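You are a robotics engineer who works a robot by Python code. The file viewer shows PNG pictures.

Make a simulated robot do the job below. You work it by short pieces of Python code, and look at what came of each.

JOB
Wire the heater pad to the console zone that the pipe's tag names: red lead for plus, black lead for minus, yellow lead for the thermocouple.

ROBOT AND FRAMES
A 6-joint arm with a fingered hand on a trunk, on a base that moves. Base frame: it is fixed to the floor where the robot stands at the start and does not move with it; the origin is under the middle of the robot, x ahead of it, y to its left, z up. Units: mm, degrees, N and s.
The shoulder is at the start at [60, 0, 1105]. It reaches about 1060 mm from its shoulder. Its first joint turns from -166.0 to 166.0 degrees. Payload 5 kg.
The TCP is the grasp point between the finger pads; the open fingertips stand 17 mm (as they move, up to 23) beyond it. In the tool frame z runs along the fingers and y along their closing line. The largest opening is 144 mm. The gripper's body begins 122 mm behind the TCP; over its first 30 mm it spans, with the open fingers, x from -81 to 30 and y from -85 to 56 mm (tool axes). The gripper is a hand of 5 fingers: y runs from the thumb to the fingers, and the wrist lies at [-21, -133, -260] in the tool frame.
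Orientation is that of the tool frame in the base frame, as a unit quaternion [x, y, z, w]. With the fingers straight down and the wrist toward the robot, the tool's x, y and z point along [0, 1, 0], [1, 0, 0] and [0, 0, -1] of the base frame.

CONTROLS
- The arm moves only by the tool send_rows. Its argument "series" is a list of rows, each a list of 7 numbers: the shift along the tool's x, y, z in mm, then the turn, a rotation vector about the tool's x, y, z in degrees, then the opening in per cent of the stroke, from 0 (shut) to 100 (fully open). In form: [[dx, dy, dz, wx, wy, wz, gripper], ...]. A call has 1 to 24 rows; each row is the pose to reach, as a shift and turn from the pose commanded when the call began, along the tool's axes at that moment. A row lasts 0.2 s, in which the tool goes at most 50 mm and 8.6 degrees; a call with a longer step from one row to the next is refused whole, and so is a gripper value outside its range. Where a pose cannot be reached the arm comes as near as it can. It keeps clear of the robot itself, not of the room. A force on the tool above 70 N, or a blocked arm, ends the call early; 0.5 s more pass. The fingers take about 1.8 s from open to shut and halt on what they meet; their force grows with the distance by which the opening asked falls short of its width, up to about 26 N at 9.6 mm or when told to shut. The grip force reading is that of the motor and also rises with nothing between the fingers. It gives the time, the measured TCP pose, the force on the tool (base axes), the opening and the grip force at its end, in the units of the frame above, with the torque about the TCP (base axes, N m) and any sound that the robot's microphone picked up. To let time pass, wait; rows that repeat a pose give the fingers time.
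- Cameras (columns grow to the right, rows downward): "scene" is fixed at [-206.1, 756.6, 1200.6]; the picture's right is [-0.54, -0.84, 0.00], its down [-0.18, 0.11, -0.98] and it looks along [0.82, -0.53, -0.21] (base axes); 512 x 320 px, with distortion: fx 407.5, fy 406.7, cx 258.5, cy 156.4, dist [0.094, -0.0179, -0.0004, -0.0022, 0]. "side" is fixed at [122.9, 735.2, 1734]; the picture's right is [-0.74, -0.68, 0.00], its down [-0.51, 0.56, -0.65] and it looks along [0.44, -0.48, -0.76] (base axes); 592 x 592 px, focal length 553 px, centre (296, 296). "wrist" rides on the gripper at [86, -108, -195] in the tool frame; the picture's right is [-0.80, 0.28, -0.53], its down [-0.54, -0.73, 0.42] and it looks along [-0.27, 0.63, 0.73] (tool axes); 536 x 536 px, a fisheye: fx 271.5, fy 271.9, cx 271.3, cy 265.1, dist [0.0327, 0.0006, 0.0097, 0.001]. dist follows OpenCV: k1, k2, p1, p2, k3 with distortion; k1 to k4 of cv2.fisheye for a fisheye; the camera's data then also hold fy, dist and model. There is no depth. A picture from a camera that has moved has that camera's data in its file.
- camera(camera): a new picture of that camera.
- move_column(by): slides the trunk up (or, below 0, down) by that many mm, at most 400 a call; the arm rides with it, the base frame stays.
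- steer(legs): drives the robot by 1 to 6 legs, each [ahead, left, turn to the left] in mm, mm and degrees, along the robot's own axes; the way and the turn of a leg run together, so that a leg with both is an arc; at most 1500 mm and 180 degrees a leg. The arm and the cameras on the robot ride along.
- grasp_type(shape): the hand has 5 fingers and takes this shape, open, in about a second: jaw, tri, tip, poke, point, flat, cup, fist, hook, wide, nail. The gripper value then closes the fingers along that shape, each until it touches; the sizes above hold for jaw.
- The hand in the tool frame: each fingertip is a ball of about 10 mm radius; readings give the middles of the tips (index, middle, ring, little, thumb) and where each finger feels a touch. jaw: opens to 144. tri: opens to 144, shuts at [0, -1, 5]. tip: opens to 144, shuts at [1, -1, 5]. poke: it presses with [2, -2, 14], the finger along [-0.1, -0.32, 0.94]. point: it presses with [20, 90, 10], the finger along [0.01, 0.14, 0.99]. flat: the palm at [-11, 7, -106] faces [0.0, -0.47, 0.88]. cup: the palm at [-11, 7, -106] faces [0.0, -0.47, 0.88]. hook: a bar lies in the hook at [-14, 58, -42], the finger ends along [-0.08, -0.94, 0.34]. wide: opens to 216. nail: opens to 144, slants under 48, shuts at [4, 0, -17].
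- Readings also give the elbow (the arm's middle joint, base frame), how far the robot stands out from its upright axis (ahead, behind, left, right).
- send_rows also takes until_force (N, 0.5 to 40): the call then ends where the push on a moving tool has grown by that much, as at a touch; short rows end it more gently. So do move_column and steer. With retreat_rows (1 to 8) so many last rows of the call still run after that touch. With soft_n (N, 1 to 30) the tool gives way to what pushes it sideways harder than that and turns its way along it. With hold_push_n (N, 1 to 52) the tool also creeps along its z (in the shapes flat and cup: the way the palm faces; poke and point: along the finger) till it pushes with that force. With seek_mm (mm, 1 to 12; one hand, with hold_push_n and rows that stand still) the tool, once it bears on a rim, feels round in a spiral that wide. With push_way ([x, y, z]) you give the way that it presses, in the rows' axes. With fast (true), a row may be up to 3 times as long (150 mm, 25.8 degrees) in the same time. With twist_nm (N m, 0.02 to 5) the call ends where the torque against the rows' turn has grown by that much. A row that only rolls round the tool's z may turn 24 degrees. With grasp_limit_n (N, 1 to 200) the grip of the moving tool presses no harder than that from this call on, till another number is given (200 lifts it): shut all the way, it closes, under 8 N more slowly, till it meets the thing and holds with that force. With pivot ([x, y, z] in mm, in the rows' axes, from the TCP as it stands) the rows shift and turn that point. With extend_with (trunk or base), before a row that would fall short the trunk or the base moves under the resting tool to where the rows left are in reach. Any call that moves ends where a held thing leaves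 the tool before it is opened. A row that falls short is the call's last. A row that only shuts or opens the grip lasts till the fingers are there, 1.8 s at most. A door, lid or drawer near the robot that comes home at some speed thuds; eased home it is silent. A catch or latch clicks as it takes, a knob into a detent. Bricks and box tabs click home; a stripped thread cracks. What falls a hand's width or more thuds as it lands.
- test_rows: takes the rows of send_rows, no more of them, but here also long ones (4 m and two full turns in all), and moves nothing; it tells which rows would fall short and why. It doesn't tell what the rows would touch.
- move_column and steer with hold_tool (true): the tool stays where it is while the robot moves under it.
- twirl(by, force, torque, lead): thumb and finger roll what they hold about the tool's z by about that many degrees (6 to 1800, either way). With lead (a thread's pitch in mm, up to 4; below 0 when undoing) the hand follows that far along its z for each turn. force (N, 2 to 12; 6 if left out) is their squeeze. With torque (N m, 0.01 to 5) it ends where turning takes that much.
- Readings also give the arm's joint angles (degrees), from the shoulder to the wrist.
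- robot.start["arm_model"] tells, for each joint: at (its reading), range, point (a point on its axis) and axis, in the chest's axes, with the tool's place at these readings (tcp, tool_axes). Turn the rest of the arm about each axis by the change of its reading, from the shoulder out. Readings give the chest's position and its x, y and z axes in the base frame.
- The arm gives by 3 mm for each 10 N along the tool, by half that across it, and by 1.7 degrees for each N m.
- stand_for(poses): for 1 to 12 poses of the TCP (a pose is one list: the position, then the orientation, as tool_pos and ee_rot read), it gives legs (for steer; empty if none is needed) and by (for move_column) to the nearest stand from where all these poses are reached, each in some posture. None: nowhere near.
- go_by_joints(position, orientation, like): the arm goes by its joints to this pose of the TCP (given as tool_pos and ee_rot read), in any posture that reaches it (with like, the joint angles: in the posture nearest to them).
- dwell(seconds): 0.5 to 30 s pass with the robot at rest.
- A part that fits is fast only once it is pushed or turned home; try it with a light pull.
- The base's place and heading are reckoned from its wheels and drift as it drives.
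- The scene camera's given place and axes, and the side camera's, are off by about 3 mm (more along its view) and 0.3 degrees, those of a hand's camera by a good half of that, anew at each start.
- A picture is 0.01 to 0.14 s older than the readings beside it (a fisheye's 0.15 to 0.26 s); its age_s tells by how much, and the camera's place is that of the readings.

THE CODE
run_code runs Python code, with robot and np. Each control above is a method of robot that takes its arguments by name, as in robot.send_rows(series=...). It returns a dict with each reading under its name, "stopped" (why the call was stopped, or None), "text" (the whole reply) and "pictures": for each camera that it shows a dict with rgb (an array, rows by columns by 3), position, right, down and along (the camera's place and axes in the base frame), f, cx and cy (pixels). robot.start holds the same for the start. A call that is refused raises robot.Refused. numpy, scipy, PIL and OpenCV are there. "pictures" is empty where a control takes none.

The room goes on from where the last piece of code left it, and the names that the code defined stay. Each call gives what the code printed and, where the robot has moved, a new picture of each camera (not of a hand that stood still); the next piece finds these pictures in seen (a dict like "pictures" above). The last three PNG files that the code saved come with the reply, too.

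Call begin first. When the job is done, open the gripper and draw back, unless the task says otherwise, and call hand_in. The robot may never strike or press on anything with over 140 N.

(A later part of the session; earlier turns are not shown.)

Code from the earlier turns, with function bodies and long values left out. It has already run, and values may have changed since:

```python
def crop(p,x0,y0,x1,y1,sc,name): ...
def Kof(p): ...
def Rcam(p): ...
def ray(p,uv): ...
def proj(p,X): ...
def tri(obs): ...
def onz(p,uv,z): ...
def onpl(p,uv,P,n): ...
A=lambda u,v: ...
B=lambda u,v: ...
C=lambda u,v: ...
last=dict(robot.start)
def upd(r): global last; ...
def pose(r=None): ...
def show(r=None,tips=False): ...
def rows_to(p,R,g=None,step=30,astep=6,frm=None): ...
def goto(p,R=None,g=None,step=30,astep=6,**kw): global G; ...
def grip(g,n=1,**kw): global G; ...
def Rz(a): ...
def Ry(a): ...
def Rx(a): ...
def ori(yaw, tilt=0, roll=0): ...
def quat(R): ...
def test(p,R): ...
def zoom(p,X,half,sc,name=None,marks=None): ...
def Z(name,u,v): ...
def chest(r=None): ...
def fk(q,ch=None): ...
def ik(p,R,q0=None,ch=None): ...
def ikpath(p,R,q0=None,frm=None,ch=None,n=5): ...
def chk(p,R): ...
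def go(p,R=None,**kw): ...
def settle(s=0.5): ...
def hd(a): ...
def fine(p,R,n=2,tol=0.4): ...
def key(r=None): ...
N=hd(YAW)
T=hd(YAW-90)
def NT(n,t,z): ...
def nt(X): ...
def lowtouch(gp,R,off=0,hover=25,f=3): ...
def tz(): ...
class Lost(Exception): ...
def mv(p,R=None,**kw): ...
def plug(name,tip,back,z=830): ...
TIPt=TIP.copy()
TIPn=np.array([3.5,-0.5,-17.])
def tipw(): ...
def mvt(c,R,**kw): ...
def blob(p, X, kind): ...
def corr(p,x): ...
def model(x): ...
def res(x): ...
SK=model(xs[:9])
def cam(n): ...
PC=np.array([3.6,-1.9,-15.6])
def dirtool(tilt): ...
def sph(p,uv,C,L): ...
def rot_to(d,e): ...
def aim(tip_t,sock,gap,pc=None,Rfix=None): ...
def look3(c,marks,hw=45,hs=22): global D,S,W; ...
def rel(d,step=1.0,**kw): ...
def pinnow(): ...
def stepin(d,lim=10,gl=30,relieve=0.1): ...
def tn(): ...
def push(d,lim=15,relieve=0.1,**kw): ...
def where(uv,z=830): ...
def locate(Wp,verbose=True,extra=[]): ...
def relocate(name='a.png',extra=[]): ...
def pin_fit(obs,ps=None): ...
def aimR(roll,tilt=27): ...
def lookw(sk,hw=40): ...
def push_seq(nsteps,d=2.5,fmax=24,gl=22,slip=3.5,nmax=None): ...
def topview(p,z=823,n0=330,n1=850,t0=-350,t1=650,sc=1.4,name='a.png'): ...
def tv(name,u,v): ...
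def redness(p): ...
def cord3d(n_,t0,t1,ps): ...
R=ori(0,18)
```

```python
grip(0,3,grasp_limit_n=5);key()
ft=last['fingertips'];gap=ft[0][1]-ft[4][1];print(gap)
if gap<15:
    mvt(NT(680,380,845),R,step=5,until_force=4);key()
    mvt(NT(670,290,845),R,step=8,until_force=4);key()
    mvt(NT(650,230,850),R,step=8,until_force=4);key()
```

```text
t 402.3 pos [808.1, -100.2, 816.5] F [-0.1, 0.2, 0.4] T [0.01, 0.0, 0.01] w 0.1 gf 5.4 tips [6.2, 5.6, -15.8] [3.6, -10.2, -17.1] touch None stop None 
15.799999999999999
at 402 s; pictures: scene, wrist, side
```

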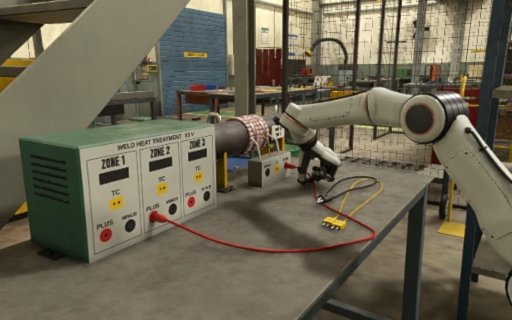

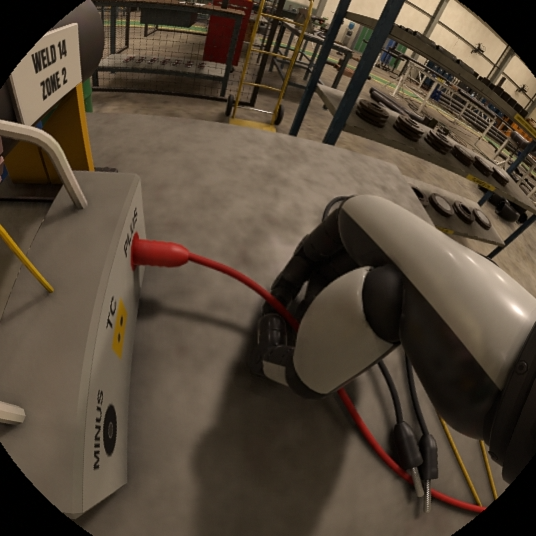

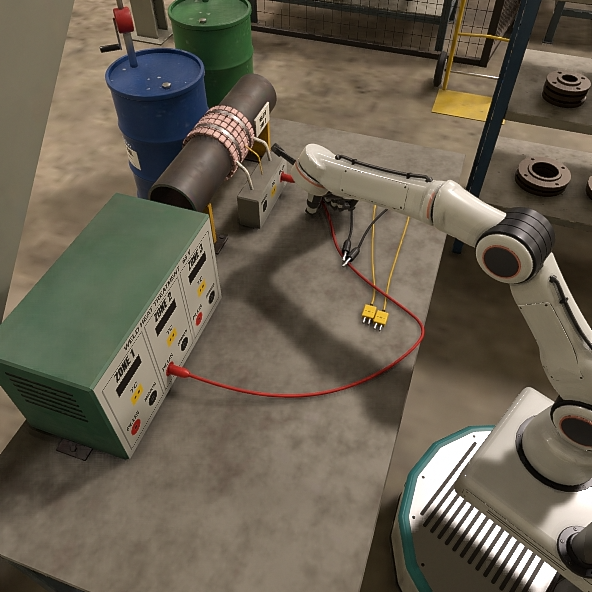

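```python
mvt(NT(682,380,848),R,step=5,until_force=4);key()
mvt(NT(672,290,850),R,step=8,until_force=4);key()
mvt(NT(650,205,852),R,step=8,until_force=4);key()
mvt(NT(630,200,900),R,step=8,until_force=4);key()
```

```text
t 404.3 pos [779.2, -76.8, 831.2] F [0.1, -0.1, 1.0] T [0.03, 0.03, 0.03] w 0.1 gf 5.4 tips [5.1, 5.9, -15.2] [3.6, -10.2, -17.1] touch None stop None 
t 408.4 pos [733.2, 2.7, 832.0] F [-0.4, -0.4, 0.0] T [0.0, 0.0, -0.02] w 0.1 gf 4.8 tips [5.1, 5.9, -15.2] [3.6, -10.2, -17.1] touch None stop None 
t 412.2 pos [680.2, 69.7, 836.7] F [0.5, -0.1, 0.0] T [0.01, 0.05, 0.01] w 0.1 gf 4.6 tips [5.1, 5.9, -15.2] [3.6, -10.2, -17.1] touch None stop None 
t 414.6 pos [659.7, 68.4, 880.4] F [0.3, 0.1, 0.1] T [0.01, 0.02, -0.02] w 0.1 gf 4.7 tips [5.1, 5.9, -15.2] [3.6, -10.2, -17.1] touch None stop None
at 415 s; pictures: scene, wrist, side
```

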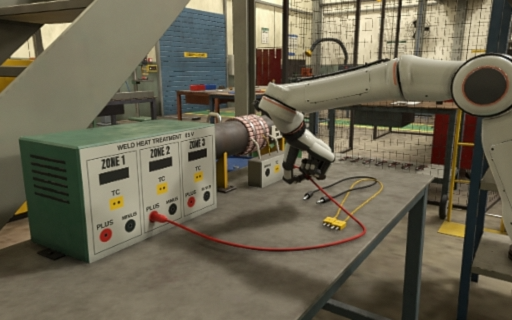

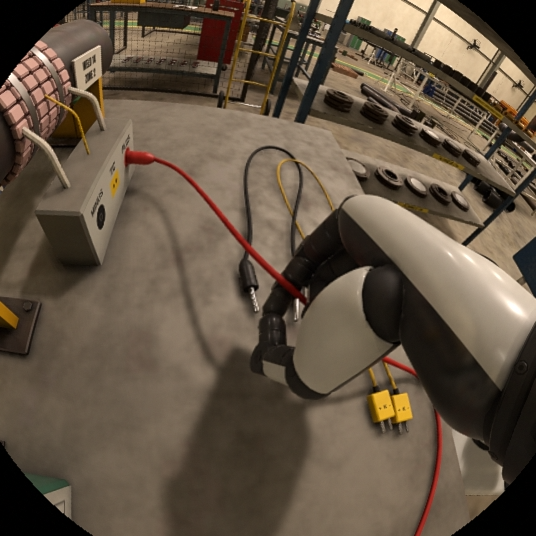

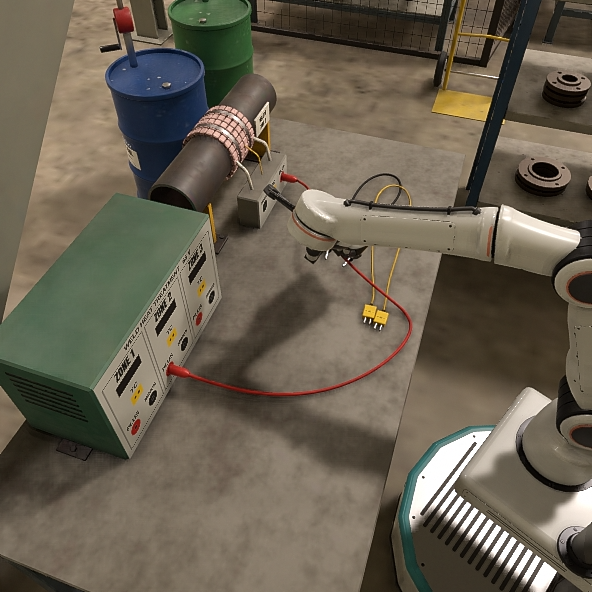

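```python
mvt(NT(550,260,910),R,step=10,until_force=4);key()
mvt(NT(570,385,895),ori(5,18),step=10,until_force=4);key()
mvt(NT(585,395,850),ori(5,18),step=6,until_force=3);key()
```

```text
t 419.3 pos [611.2, -19.5, 894.0] F [-0.2, 0.2, 0.4] T [0.05, 0.03, 0.02] w 0.1 gf 5.2 tips [5.1, 5.9, -15.2] [3.6, -10.2, -17.1] touch None stop None 
t 424.8 pos [678.1, -127.6, 878.6] F [-0.4, 0.6, 0.3] T [-0.02, 0.01, 0.01] w 0.1 gf 5.1 tips [5.1, 5.9, -15.2] [3.6, -10.2, -17.1] touch None stop None 
t 427.2 pos [695.2, -130.9, 832.6] F [-0.1, -0.4, -1.2] T [0.07, -0.03, -0.01] w 0.1 gf 4.8 tips [5.1, 5.9, -15.2] [3.6, -10.2, -17.1] touch None stop None
at 427 s; pictures: scene, wrist, side
```

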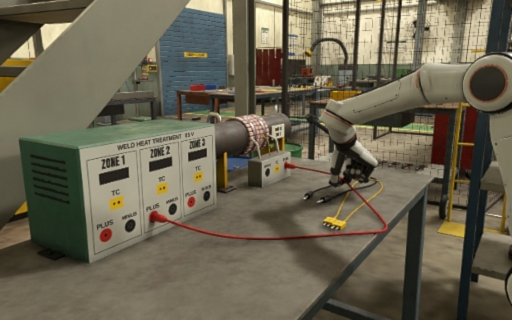

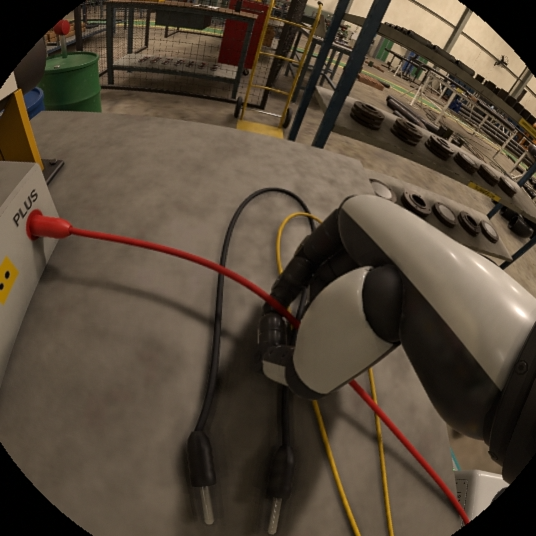

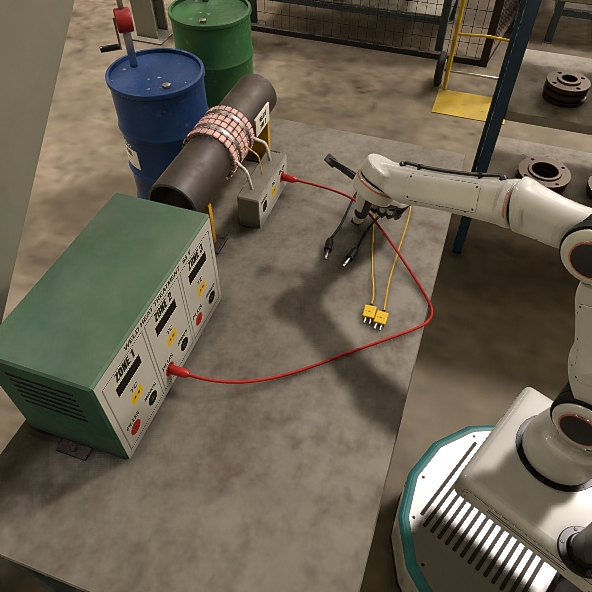

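```python
mvt(NT(580,400,842),ori(5,18),step=3,until_force=3)
grip(22,2)
mvt(NT(580,400,920),ori(5,18),step=10)
mvt(NT(620,400,940),ori(60,18),step=20,astep=6)
mvt(NT(660,400,905),ori(113,15),step=20,astep=6);settle(1)
W=cam('wrist');S=cam('scene');D=cam('side')
topview(D);topview(W,829,460,720,180,480,4,'b.png')
```

```text
at 438 s; pictures: scene, wrist, side, a.png, b.png
```

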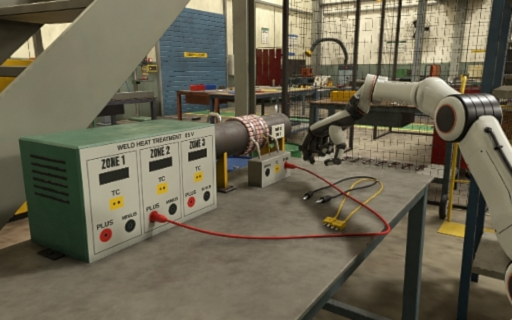

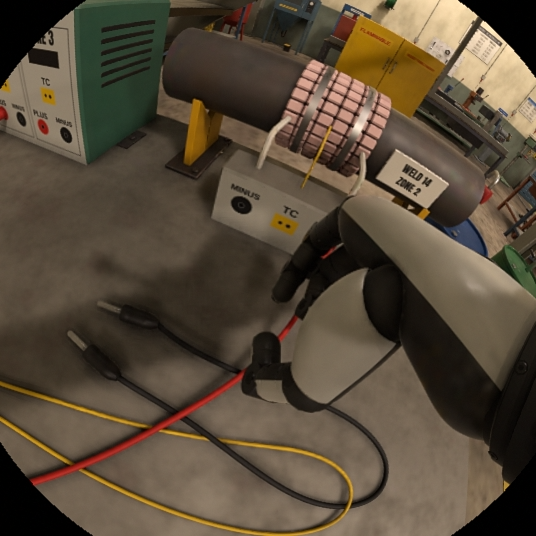

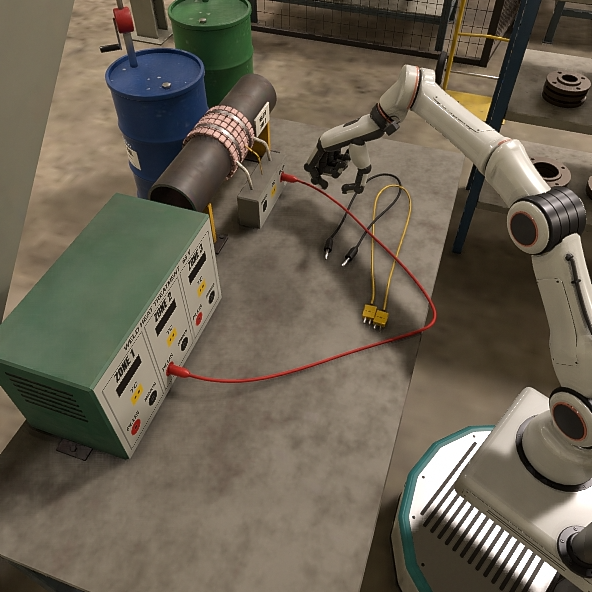

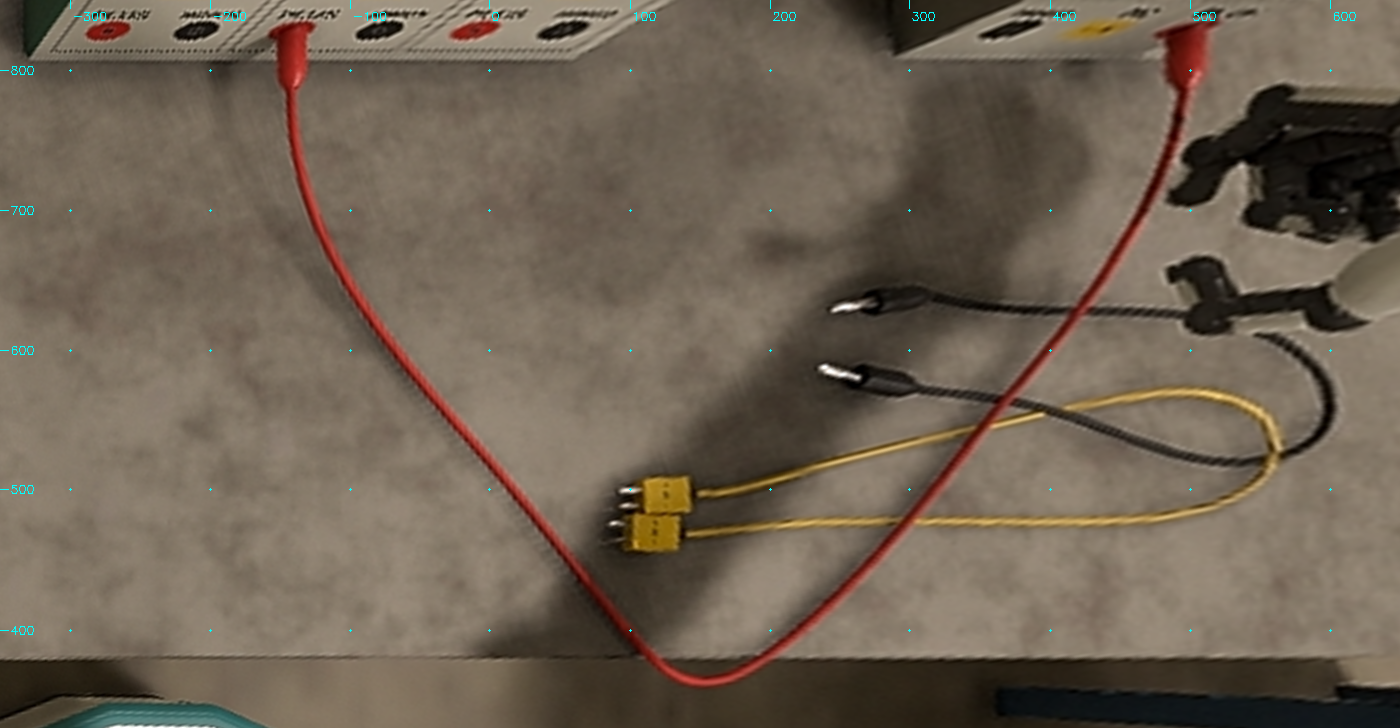

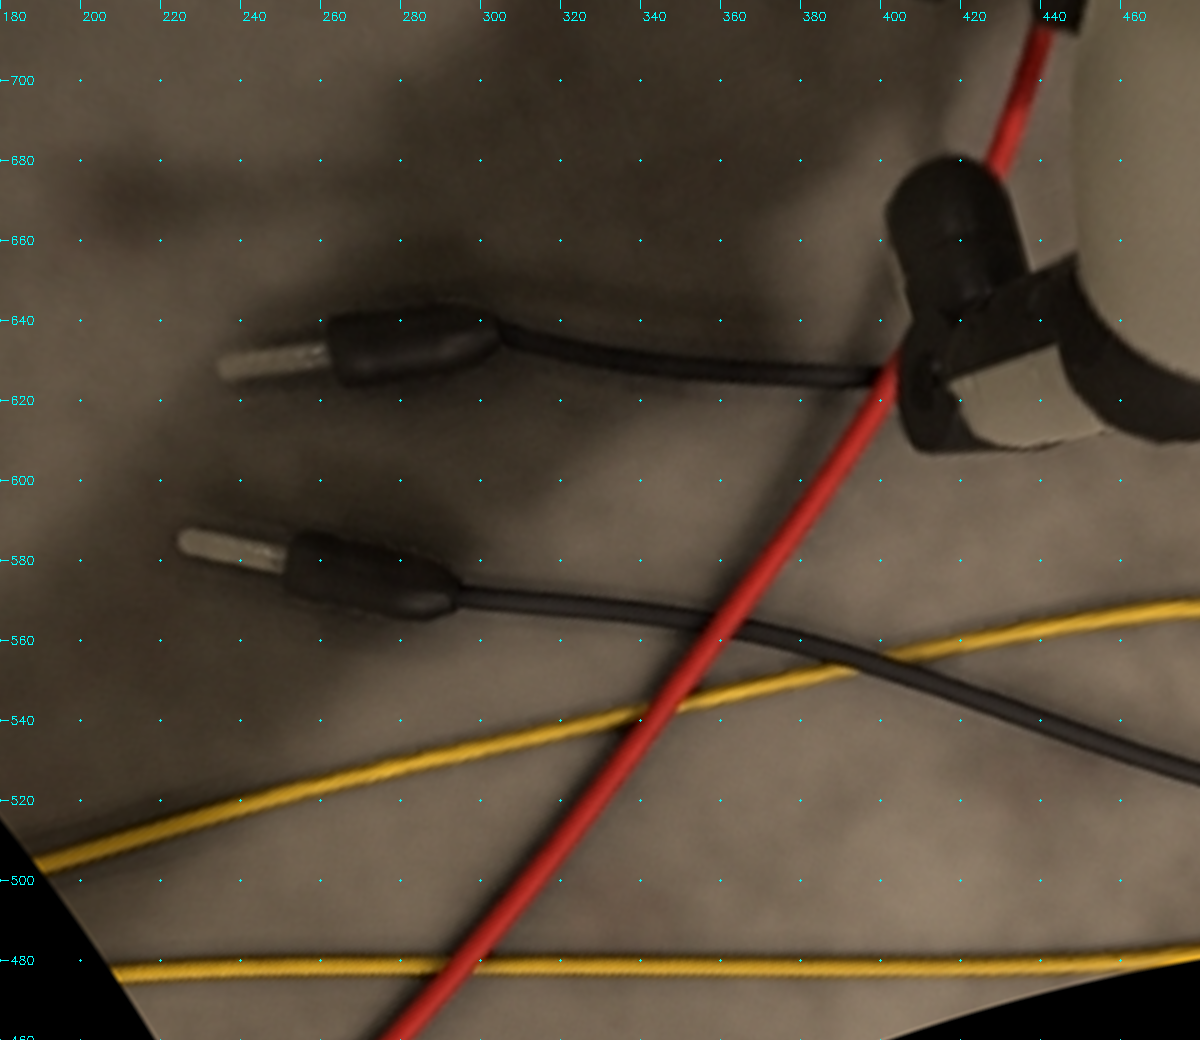

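```python
def plugtv(name,tip,back):
    a=tv(name,*tip);b=tv(name,*back);d=a-b;L=np.linalg.norm(d);h=np.degrees(np.arctan2(d[1],d[0]));front=(a+b)/2+6*d/L
    print('front nt',nt(front),'heading',round(h,1),'len',round(L,1));return front,h
f,h=plugtv('b.png',(218,369),(502,332))
upd(robot.grasp_type(shape='tip'));grip(19,2);TIP=TIPt
R=ori(h,15);gp=f-20*hd(h)
mvt(gp+[0,0,50],R,step=15)
mvt(gp+2*R[:,1]+[0,0,7],R,step=3,until_force=3);key()
mvt(gp+42*R[:,1]+[0,0,7],R,step=3,until_force=3);key()
mvt(gp+38*R[:,1]+[0,0,60],R,step=8)
upd(robot.grasp_type(shape='nail'));grip(22,2);TIP=TIPn
mvt(NT(680,370,905),ori(120,15),step=20,astep=6);settle()
W=cam('wrist');topview(W,829,520,760,180,440,4,'b.png')
```

```text
front nt [631.6 264.1 829. ] heading 120.9 len 71.6
t 446.7 pos [698.3, -8.1, 842.3] F [-0.4, 0.5, -0.2] T [0.01, -0.01, 0.01] w 23.8 gf 0.2 tips [1.0, 22.6, 6.2] [-0.8, -24.8, 4.5] touch None stop None 
t 449.8 pos [732.1, 13.0, 839.4] F [-0.9, 0.9, -0.2] T [-0.03, 0.01, 0.03] w 23.8 gf 0.1 tips [1.0, 22.6, 6.2] [-0.8, -24.8, 4.5] touch None stop None
at 457 s; pictures: scene, wrist, side, b.png
```

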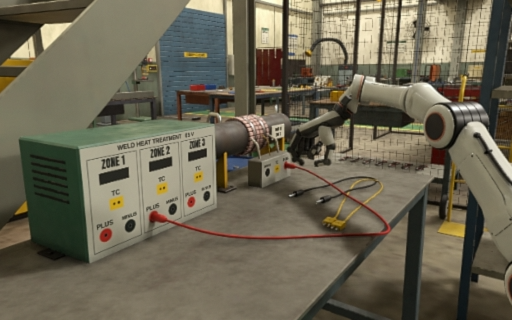

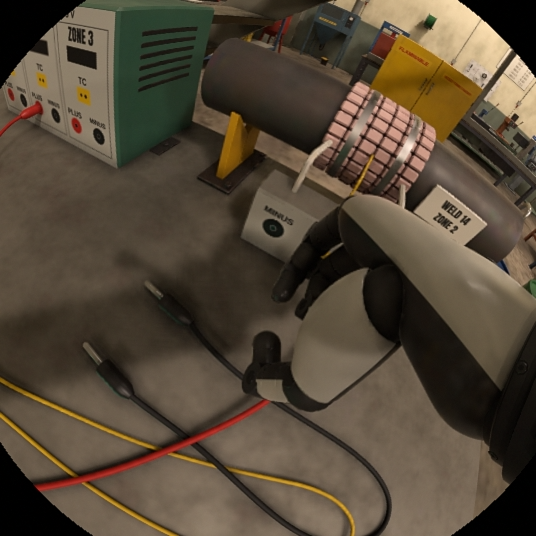

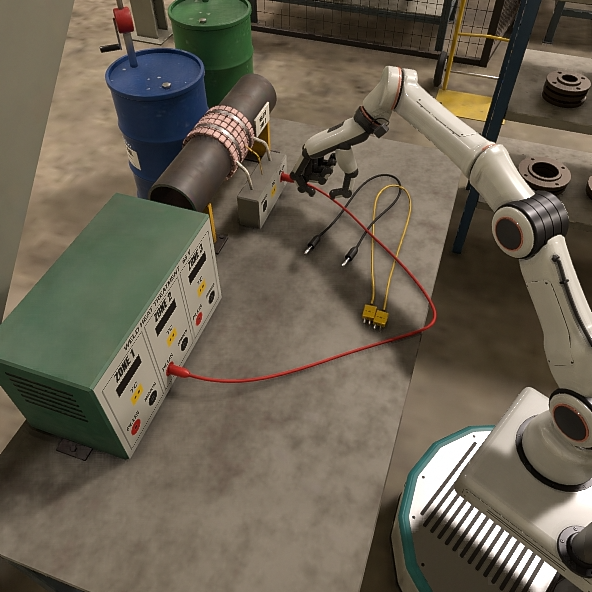

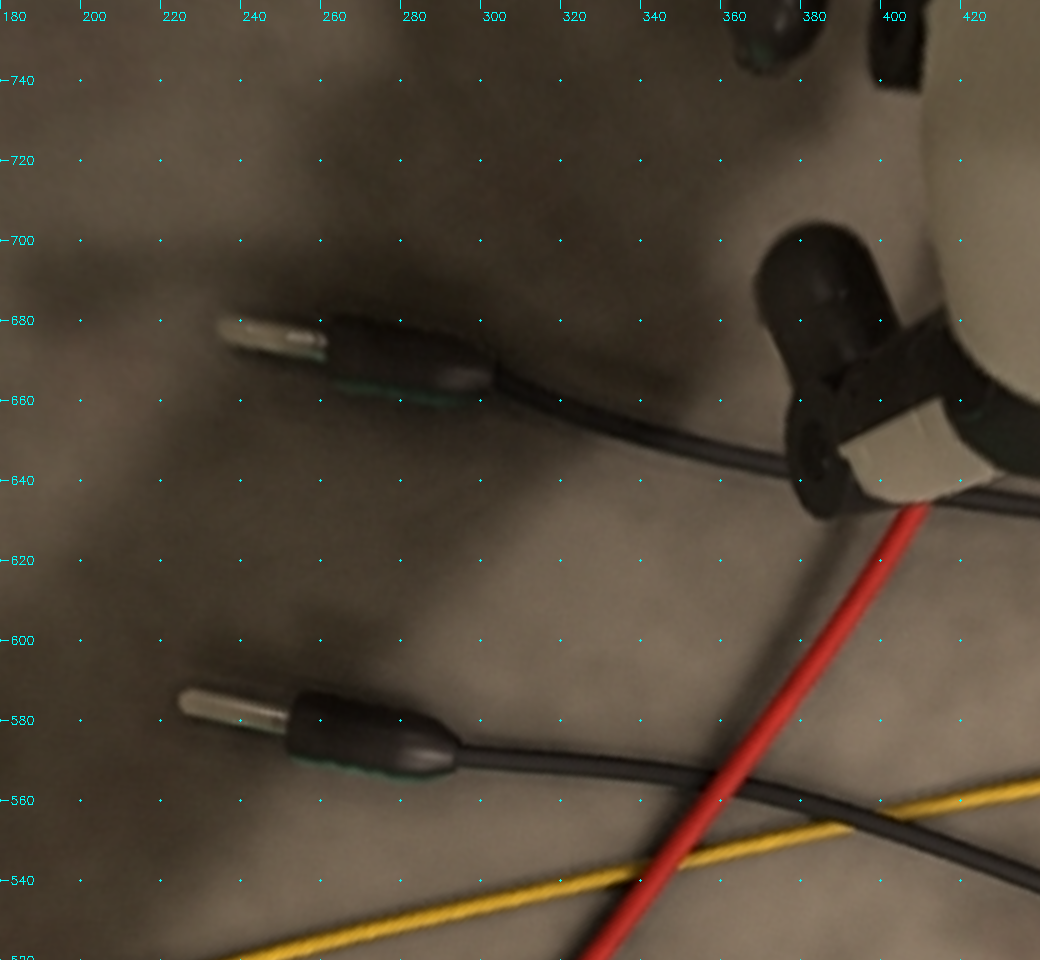

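```python
f,h=plugtv('b.png',(218,327),(498,377))
R=ori(h,27,0);gp=f-21*hd(h)
mvt(gp+[0,0,60],R,step=15)
lowtouch(gp,R)
grip(0,3,grasp_limit_n=12);key();tz()
a,_=pose();mv(a+[0,0,20],R,step=3);key();tz()
W=cam('wrist');c=tipw()
zoom(W,c,65,8,'a.png',[c]);
```

```text
front nt [673.1 263.6 829. ] heading 103.4 len 71.1
STOPPED stopped in row 9: the force on the tool changed by as much as was asked; the commanded pose now lies on the row's line, as far along as the tool got
t 464.6 pos [726.3, 8.5, 815.2] F [0.3, 0.4, 2.6] T [0.01, 0.0, 0.0] w 31.1 gf 0.1 tips [2.9, 26.7, -15.9] [3.9, -27.2, -17.6] touch [[-4.4, 18.4, -7.0], None, None, None, [-2.3, -19.5, -5.9]] stop stopped in row 9: the force on the tool changed by as much as was asked; the commanded pose now lies on the row's line, as far along as the tool got 
touch z [np.float64(819.5), None, None, None, np.float64(819.4)]
t 465.8 pos [726.3, 9.0, 814.7] F [0.2, 0.3, 1.4] T [-0.01, 0.0, 0.06] w 14.1 gf 10.0 tips [3.6, 15.8, -15.1] [3.1, -20.3, -18.1] touch [[3.0, 7.5, -13.9], None, None, None, [0.5, -12.4, -14.2]] stop None 
touch world [array([734.4,   7.2, 828.5]), array([715.6,   0.3, 827.6])]
t 467.6 pos [725.7, 11.7, 835.5] F [-0.4, -0.1, -0.7] T [-0.04, 0.0, -0.02] w 13.0 gf 5.8 tips [5.2, 14.9, -15.5] [2.2, -20.0, -19.3] touch [[3.9, 7.1, -16.2], None, None, None, [2.7, -10.5, -17.6]] stop None 
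touch world [array([733.6,   9.5, 851.6]), array([716.9,   3.8, 852.5])]
a.png origin 206 249 scale 8
at 468 s; pictures: scene, wrist, side, a.png
```

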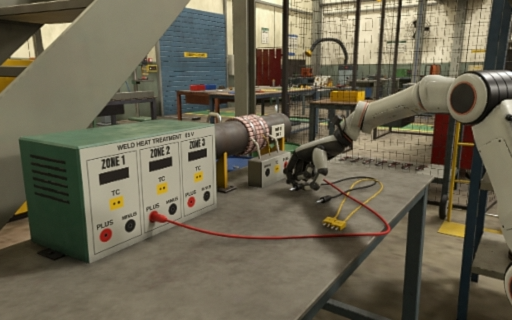

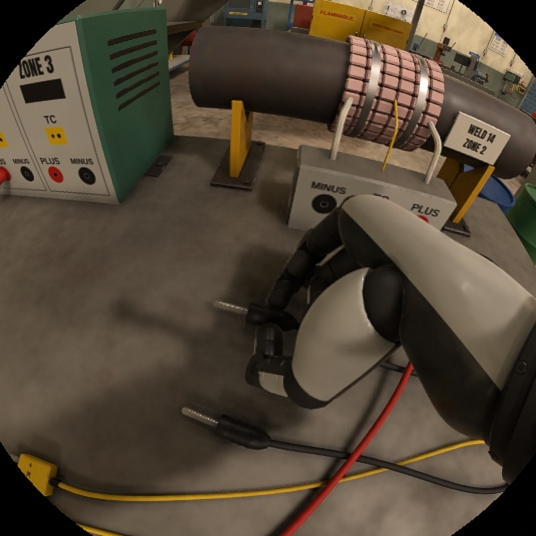

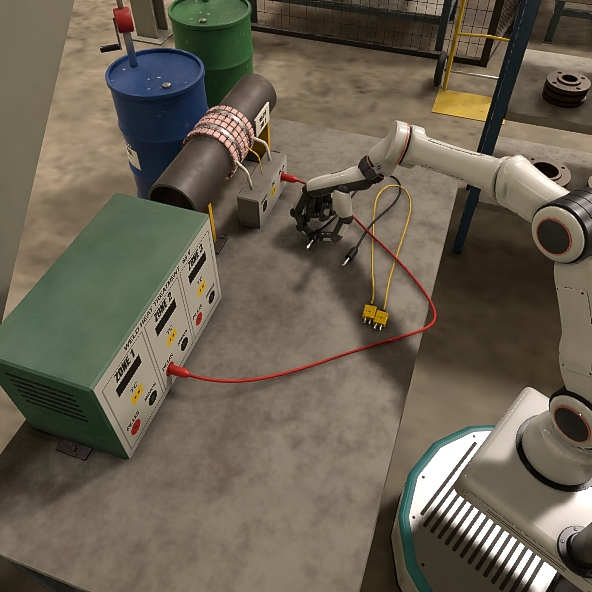

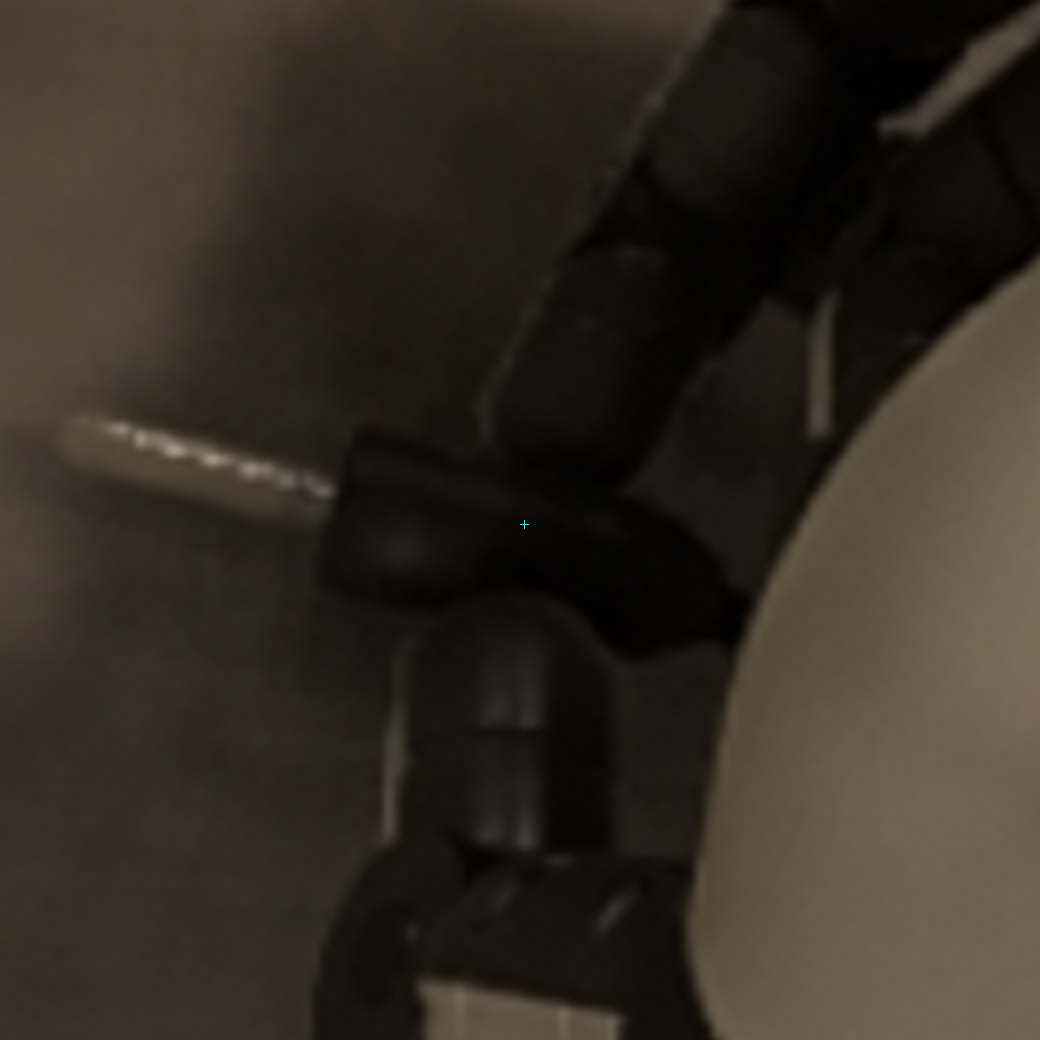

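```python
sk=SK['bm']
mvt(NT(700,290,862),ori(65,27),step=8,astep=3);key()
mvt(sk-78*N-15*T,ori(35,27),step=8,astep=3);settle();key()
PIN=PC+51*dirtool(27);a,b=pose();look3(a+b@PIN-15*N,[a+b@PIN,sk],45,25)
```

```text
t 470.7 pos [760.4, 16.5, 844.3] F [0.9, -0.6, -0.2] T [0.0, 0.01, 0.01] w 12.3 gf 5.0 tips [4.0, 15.1, -16.4] [5.0, -19.1, -17.6] touch [[4.0, 6.8, -15.9], None, None, None, [2.4, -10.8, -17.0]] stop None 
t 474.5 pos [799.4, 9.7, 848.0] F [-0.1, 0.2, -0.4] T [-0.01, 0.0, -0.01] w 12.8 gf 5.4 tips [5.0, 15.0, -16.6] [2.4, -20.1, -18.4] touch [[4.3, 7.4, -15.7], None, None, None, [3.1, -11.6, -16.8]] stop None 
a.png origin 183 261 scale 10
b.png origin 249 151 scale 18
c.png origin 252 192 scale 18
at 475 s; pictures: scene, wrist, side, a.png, b.png, c.png
```

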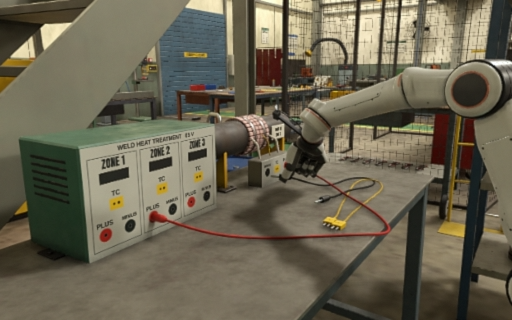

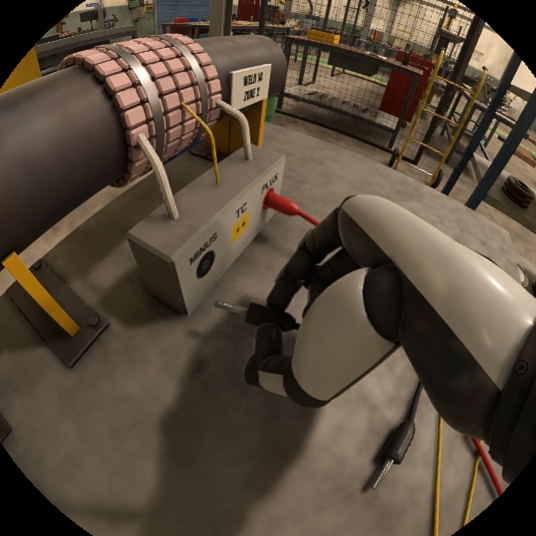

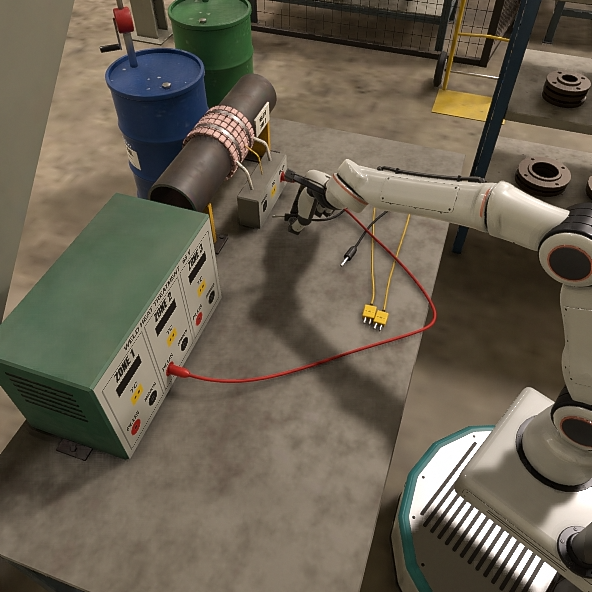

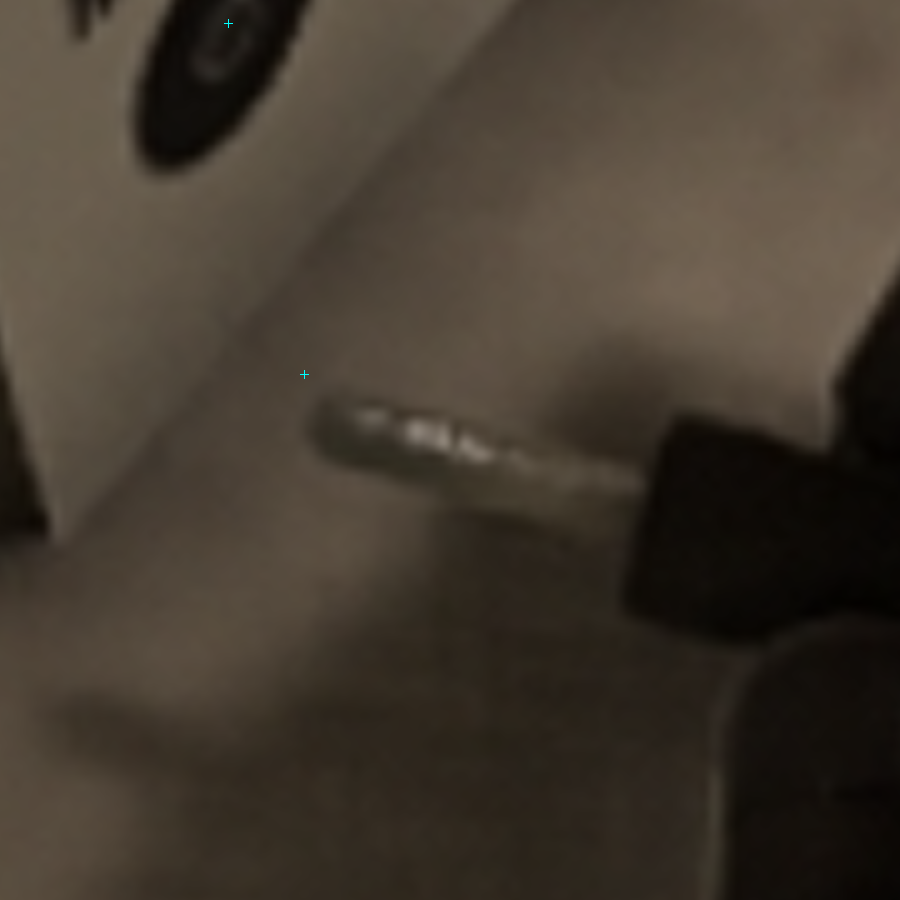

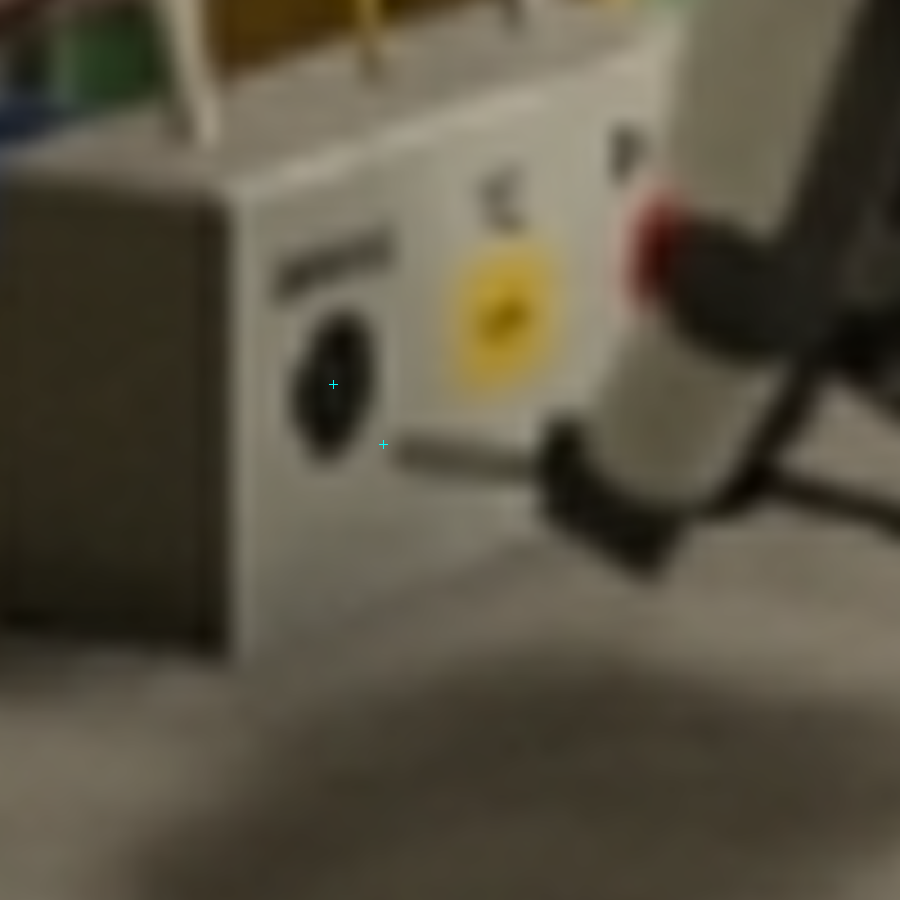

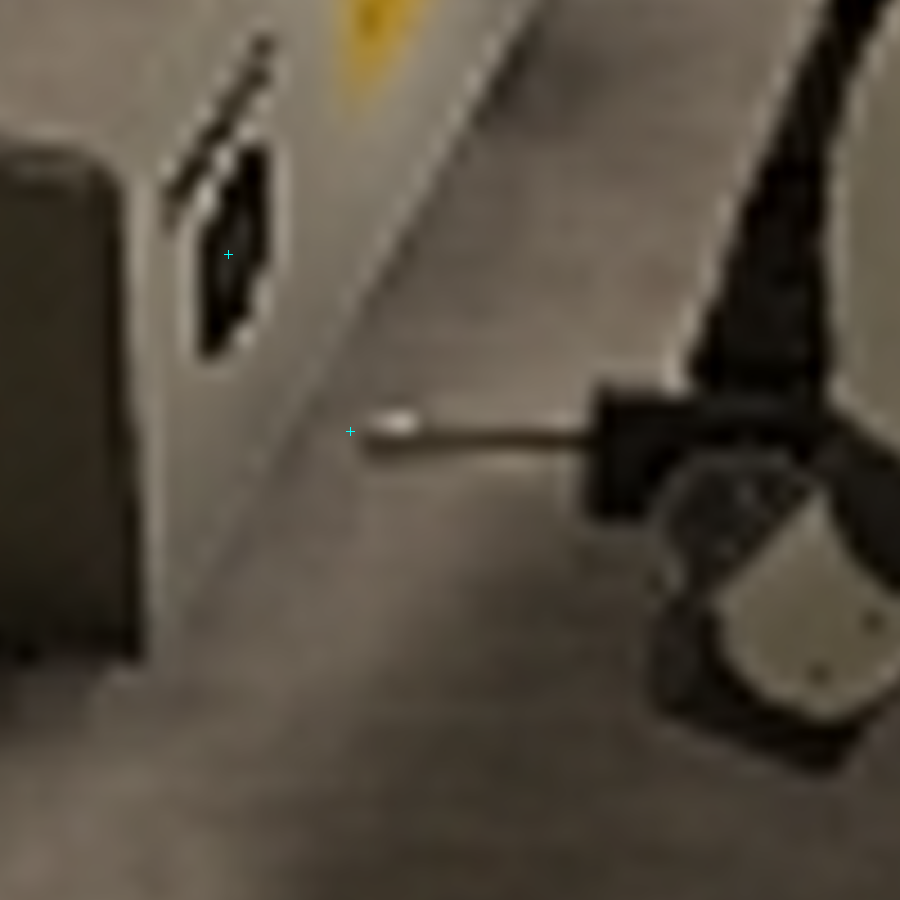

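```python
q=relocate(extra=[('bm',Z('a.png',223,40)[1])])
tt,dt=pin_fit([('a.png',312,423,0),('a.png',648,512,29.5),('b.png',392,450,0),('b.png',765,480,71),('c.png',360,436,0),('c.png',590,446,29.5)],q['true'])
PIN=tt;PCc=tt-49*dt
R=aimR(0)
p=sk-10*N-R@PIN
mv(p-10*N,R,step=6,astep=3);mv(p,R,step=3);settle();key()
a,b=pose();print(nt(a+b@PIN));look3(a+b@PIN-5*N,[a+b@PIN,sk],40,20)
```

```text
used ['bm', 'bt'] res [ 0.2 -0.2 -0.2  0.2] hand offset nt [-1.   0.4  0.6]
tip nt [780.5 296.7 863.6] pitch -0.6 yaw 38.7 res [-0.1 -0.3  0.1  0.1 -0.2 -0.1  0.7 -0.2  0.1  0.4 -0.2  0.3]
tool tip [48.1 -4.4  7.5] axis at 49 [  4.7  -1.2 -15.1]
t 477.9 pos [821.9, 1.3, 849.3] F [-0.2, 0.8, -0.8] T [0.0, 0.0, 0.03] w 12.7 gf 5.1 tips [5.0, 15.0, -16.6] [3.8, -20.1, -18.3] touch [[3.9, 7.1, -16.8], None, None, None, [3.8, -11.2, -15.7]] stop None 
[800.6 325.  864.8]
a.png origin 179 262 scale 11
b.png origin 251 153 scale 22
c.png origin 250 187 scale 22
at 478 s; pictures: scene, wrist, side, a.png, b.png, c.png
```

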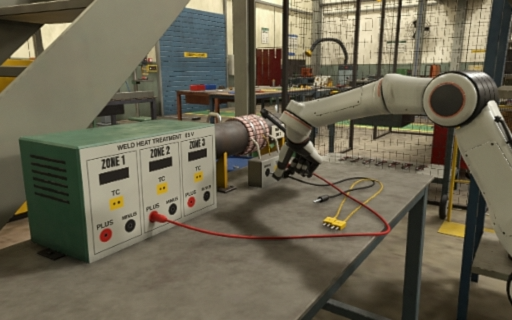

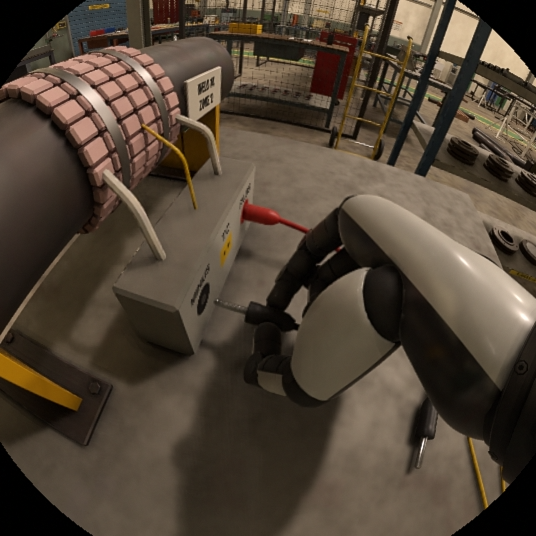

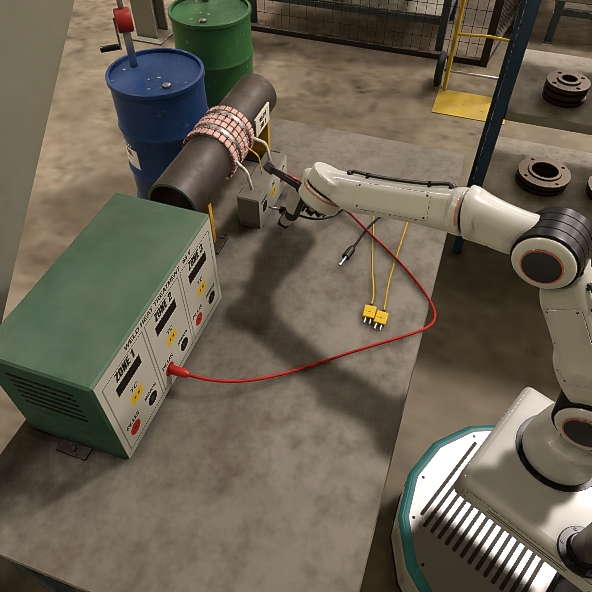

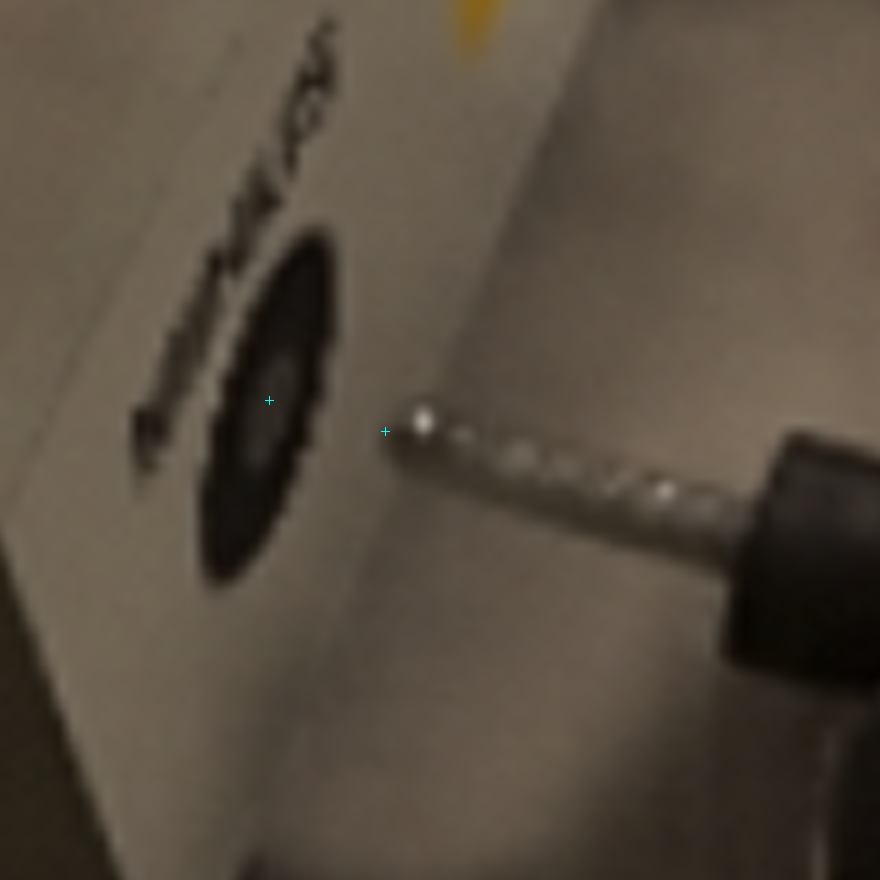

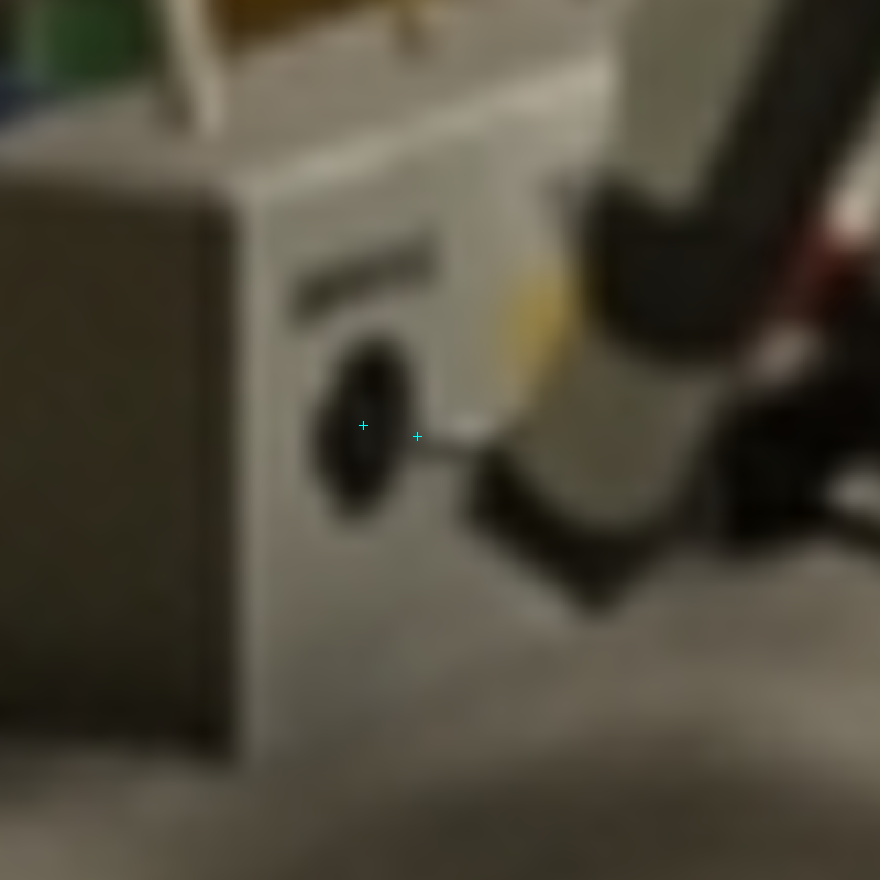

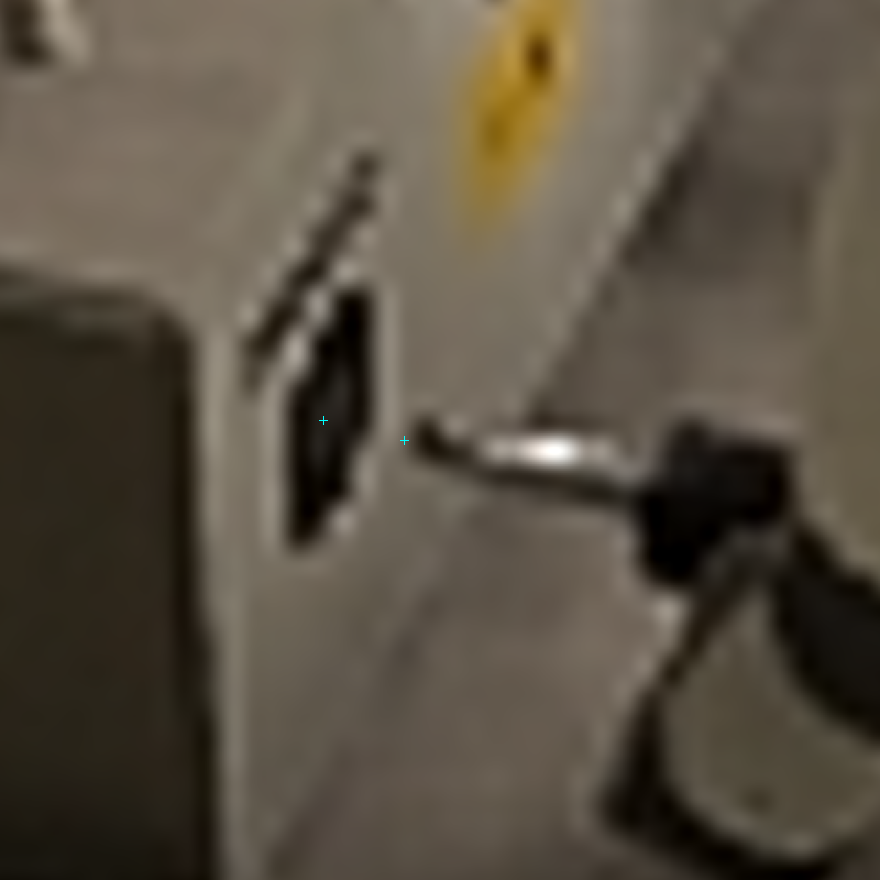

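```python
rel(5*N-0.6*T,step=1.5);pinnow()
rel(13*N,step=0.7,until_force=2.5);pinnow();key()
a,b=pose()
if not last['stopped'] or (a+b@PIN)@N>815:
    ok=push_seq(14,nmax=795,slip=4.5)
look3(sk-20*N,[sk]);key()
```

```text
pin nt [804.9 324.1 864.8] F nt [-0.2 -0.3 -0.1] gf 5.5 w 12.7 []
pin nt [818.5 322.3 864.5] F nt [-0.6  0.2 -0.3] gf 5.5 w 12.5 []
t 483.2 pos [837.3, 10.8, 849.0] F [-0.5, -0.4, -0.3] T [0.01, -0.01, 0.01] w 12.5 gf 5.5 tips [4.7, 15.1, -15.5] [3.8, -20.1, -18.3] touch [[4.5, 7.2, -15.7], None, None, None, [2.4, -11.6, -15.9]] stop None 
pinch nt [769.5 324.9 866.6] F [-2.3  2.1 -0.7] Tq [ 18.   8. -20.] gf 20.5 w 11.8 [4.7, 15.1, -15.5] [3.0, -19.2, -18.1] [] None
pinch nt [770.1 324.6 867.8] F [-5.5  1.5  0.4] Tq [  6.  35. -20.] gf 21.8 w 10.9 [3.8, 13.4, -16.3] [2.8, -17.9, -18.6] [] None
pinch nt [773.8 325.3 866.9] F [-5.9  0.7  2. ] Tq [ 14.  93. -20.] gf 22.2 w 10.9 [3.8, 13.4, -16.3] [2.8, -17.9, -18.6] [] None
pinch nt [773.6 324.6 866.1] F [-7.3  0.1  1.5] Tq [ 12. 147. -40.] gf 22.1 w 10.9 [3.8, 13.4, -16.3] [2.8, -17.9, -18.6] [] None
pinch nt [778.  325.7 867.5] F [-8.8 -0.4  0.9] Tq [-28. 140. -10.] gf 22.1 w 10.8 [5.3, 14.3, -16.5] [2.8, -17.9, -18.6] [] None
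pinch nt [779.1 326.4 868.2] F [-12.2   0.5   2.2] Tq [-47. 132. -20.] gf 21.7 w 10.9 [5.3, 14.3, -16.5] [2.8, -17.9, -18.6] [] None
pinch nt [779.9 327.8 868.7] F [-17.4  -0.1   2.2] Tq [ 12. 299. -30.] gf 22.1 w 11.0 [5.3, 14.3, -16.5] [2.8, -17.9, -18.6] [] None
pinch nt [782.4 325.3 867.5] F [-14.6  -0.    2.9] Tq [-10. 224. -80.] gf 22.6 w 12.0 [6.1, 14.6, -16.2] [1.3, -18.0, -18.2] [] None
a.png origin 217 269 scale 10
b.png origin 250 151 scale 20
c.png origin 250 185 scale 20
t 490.9 pos [851.9, 14.8, 850.8] F [-13.4, -5.8, 2.9] T [0.08, -0.21, -0.08] w 12.0 gf 22.6 tips [6.1, 14.6, -16.2] [1.3, -18.0, -18.2] touch [[4.4, 7.6, -15.8], None, None, None, [1.4, -10.4, -15.9]] stop None
at 491 s; pictures: scene, wrist, side, a.png, b.png, c.png
```

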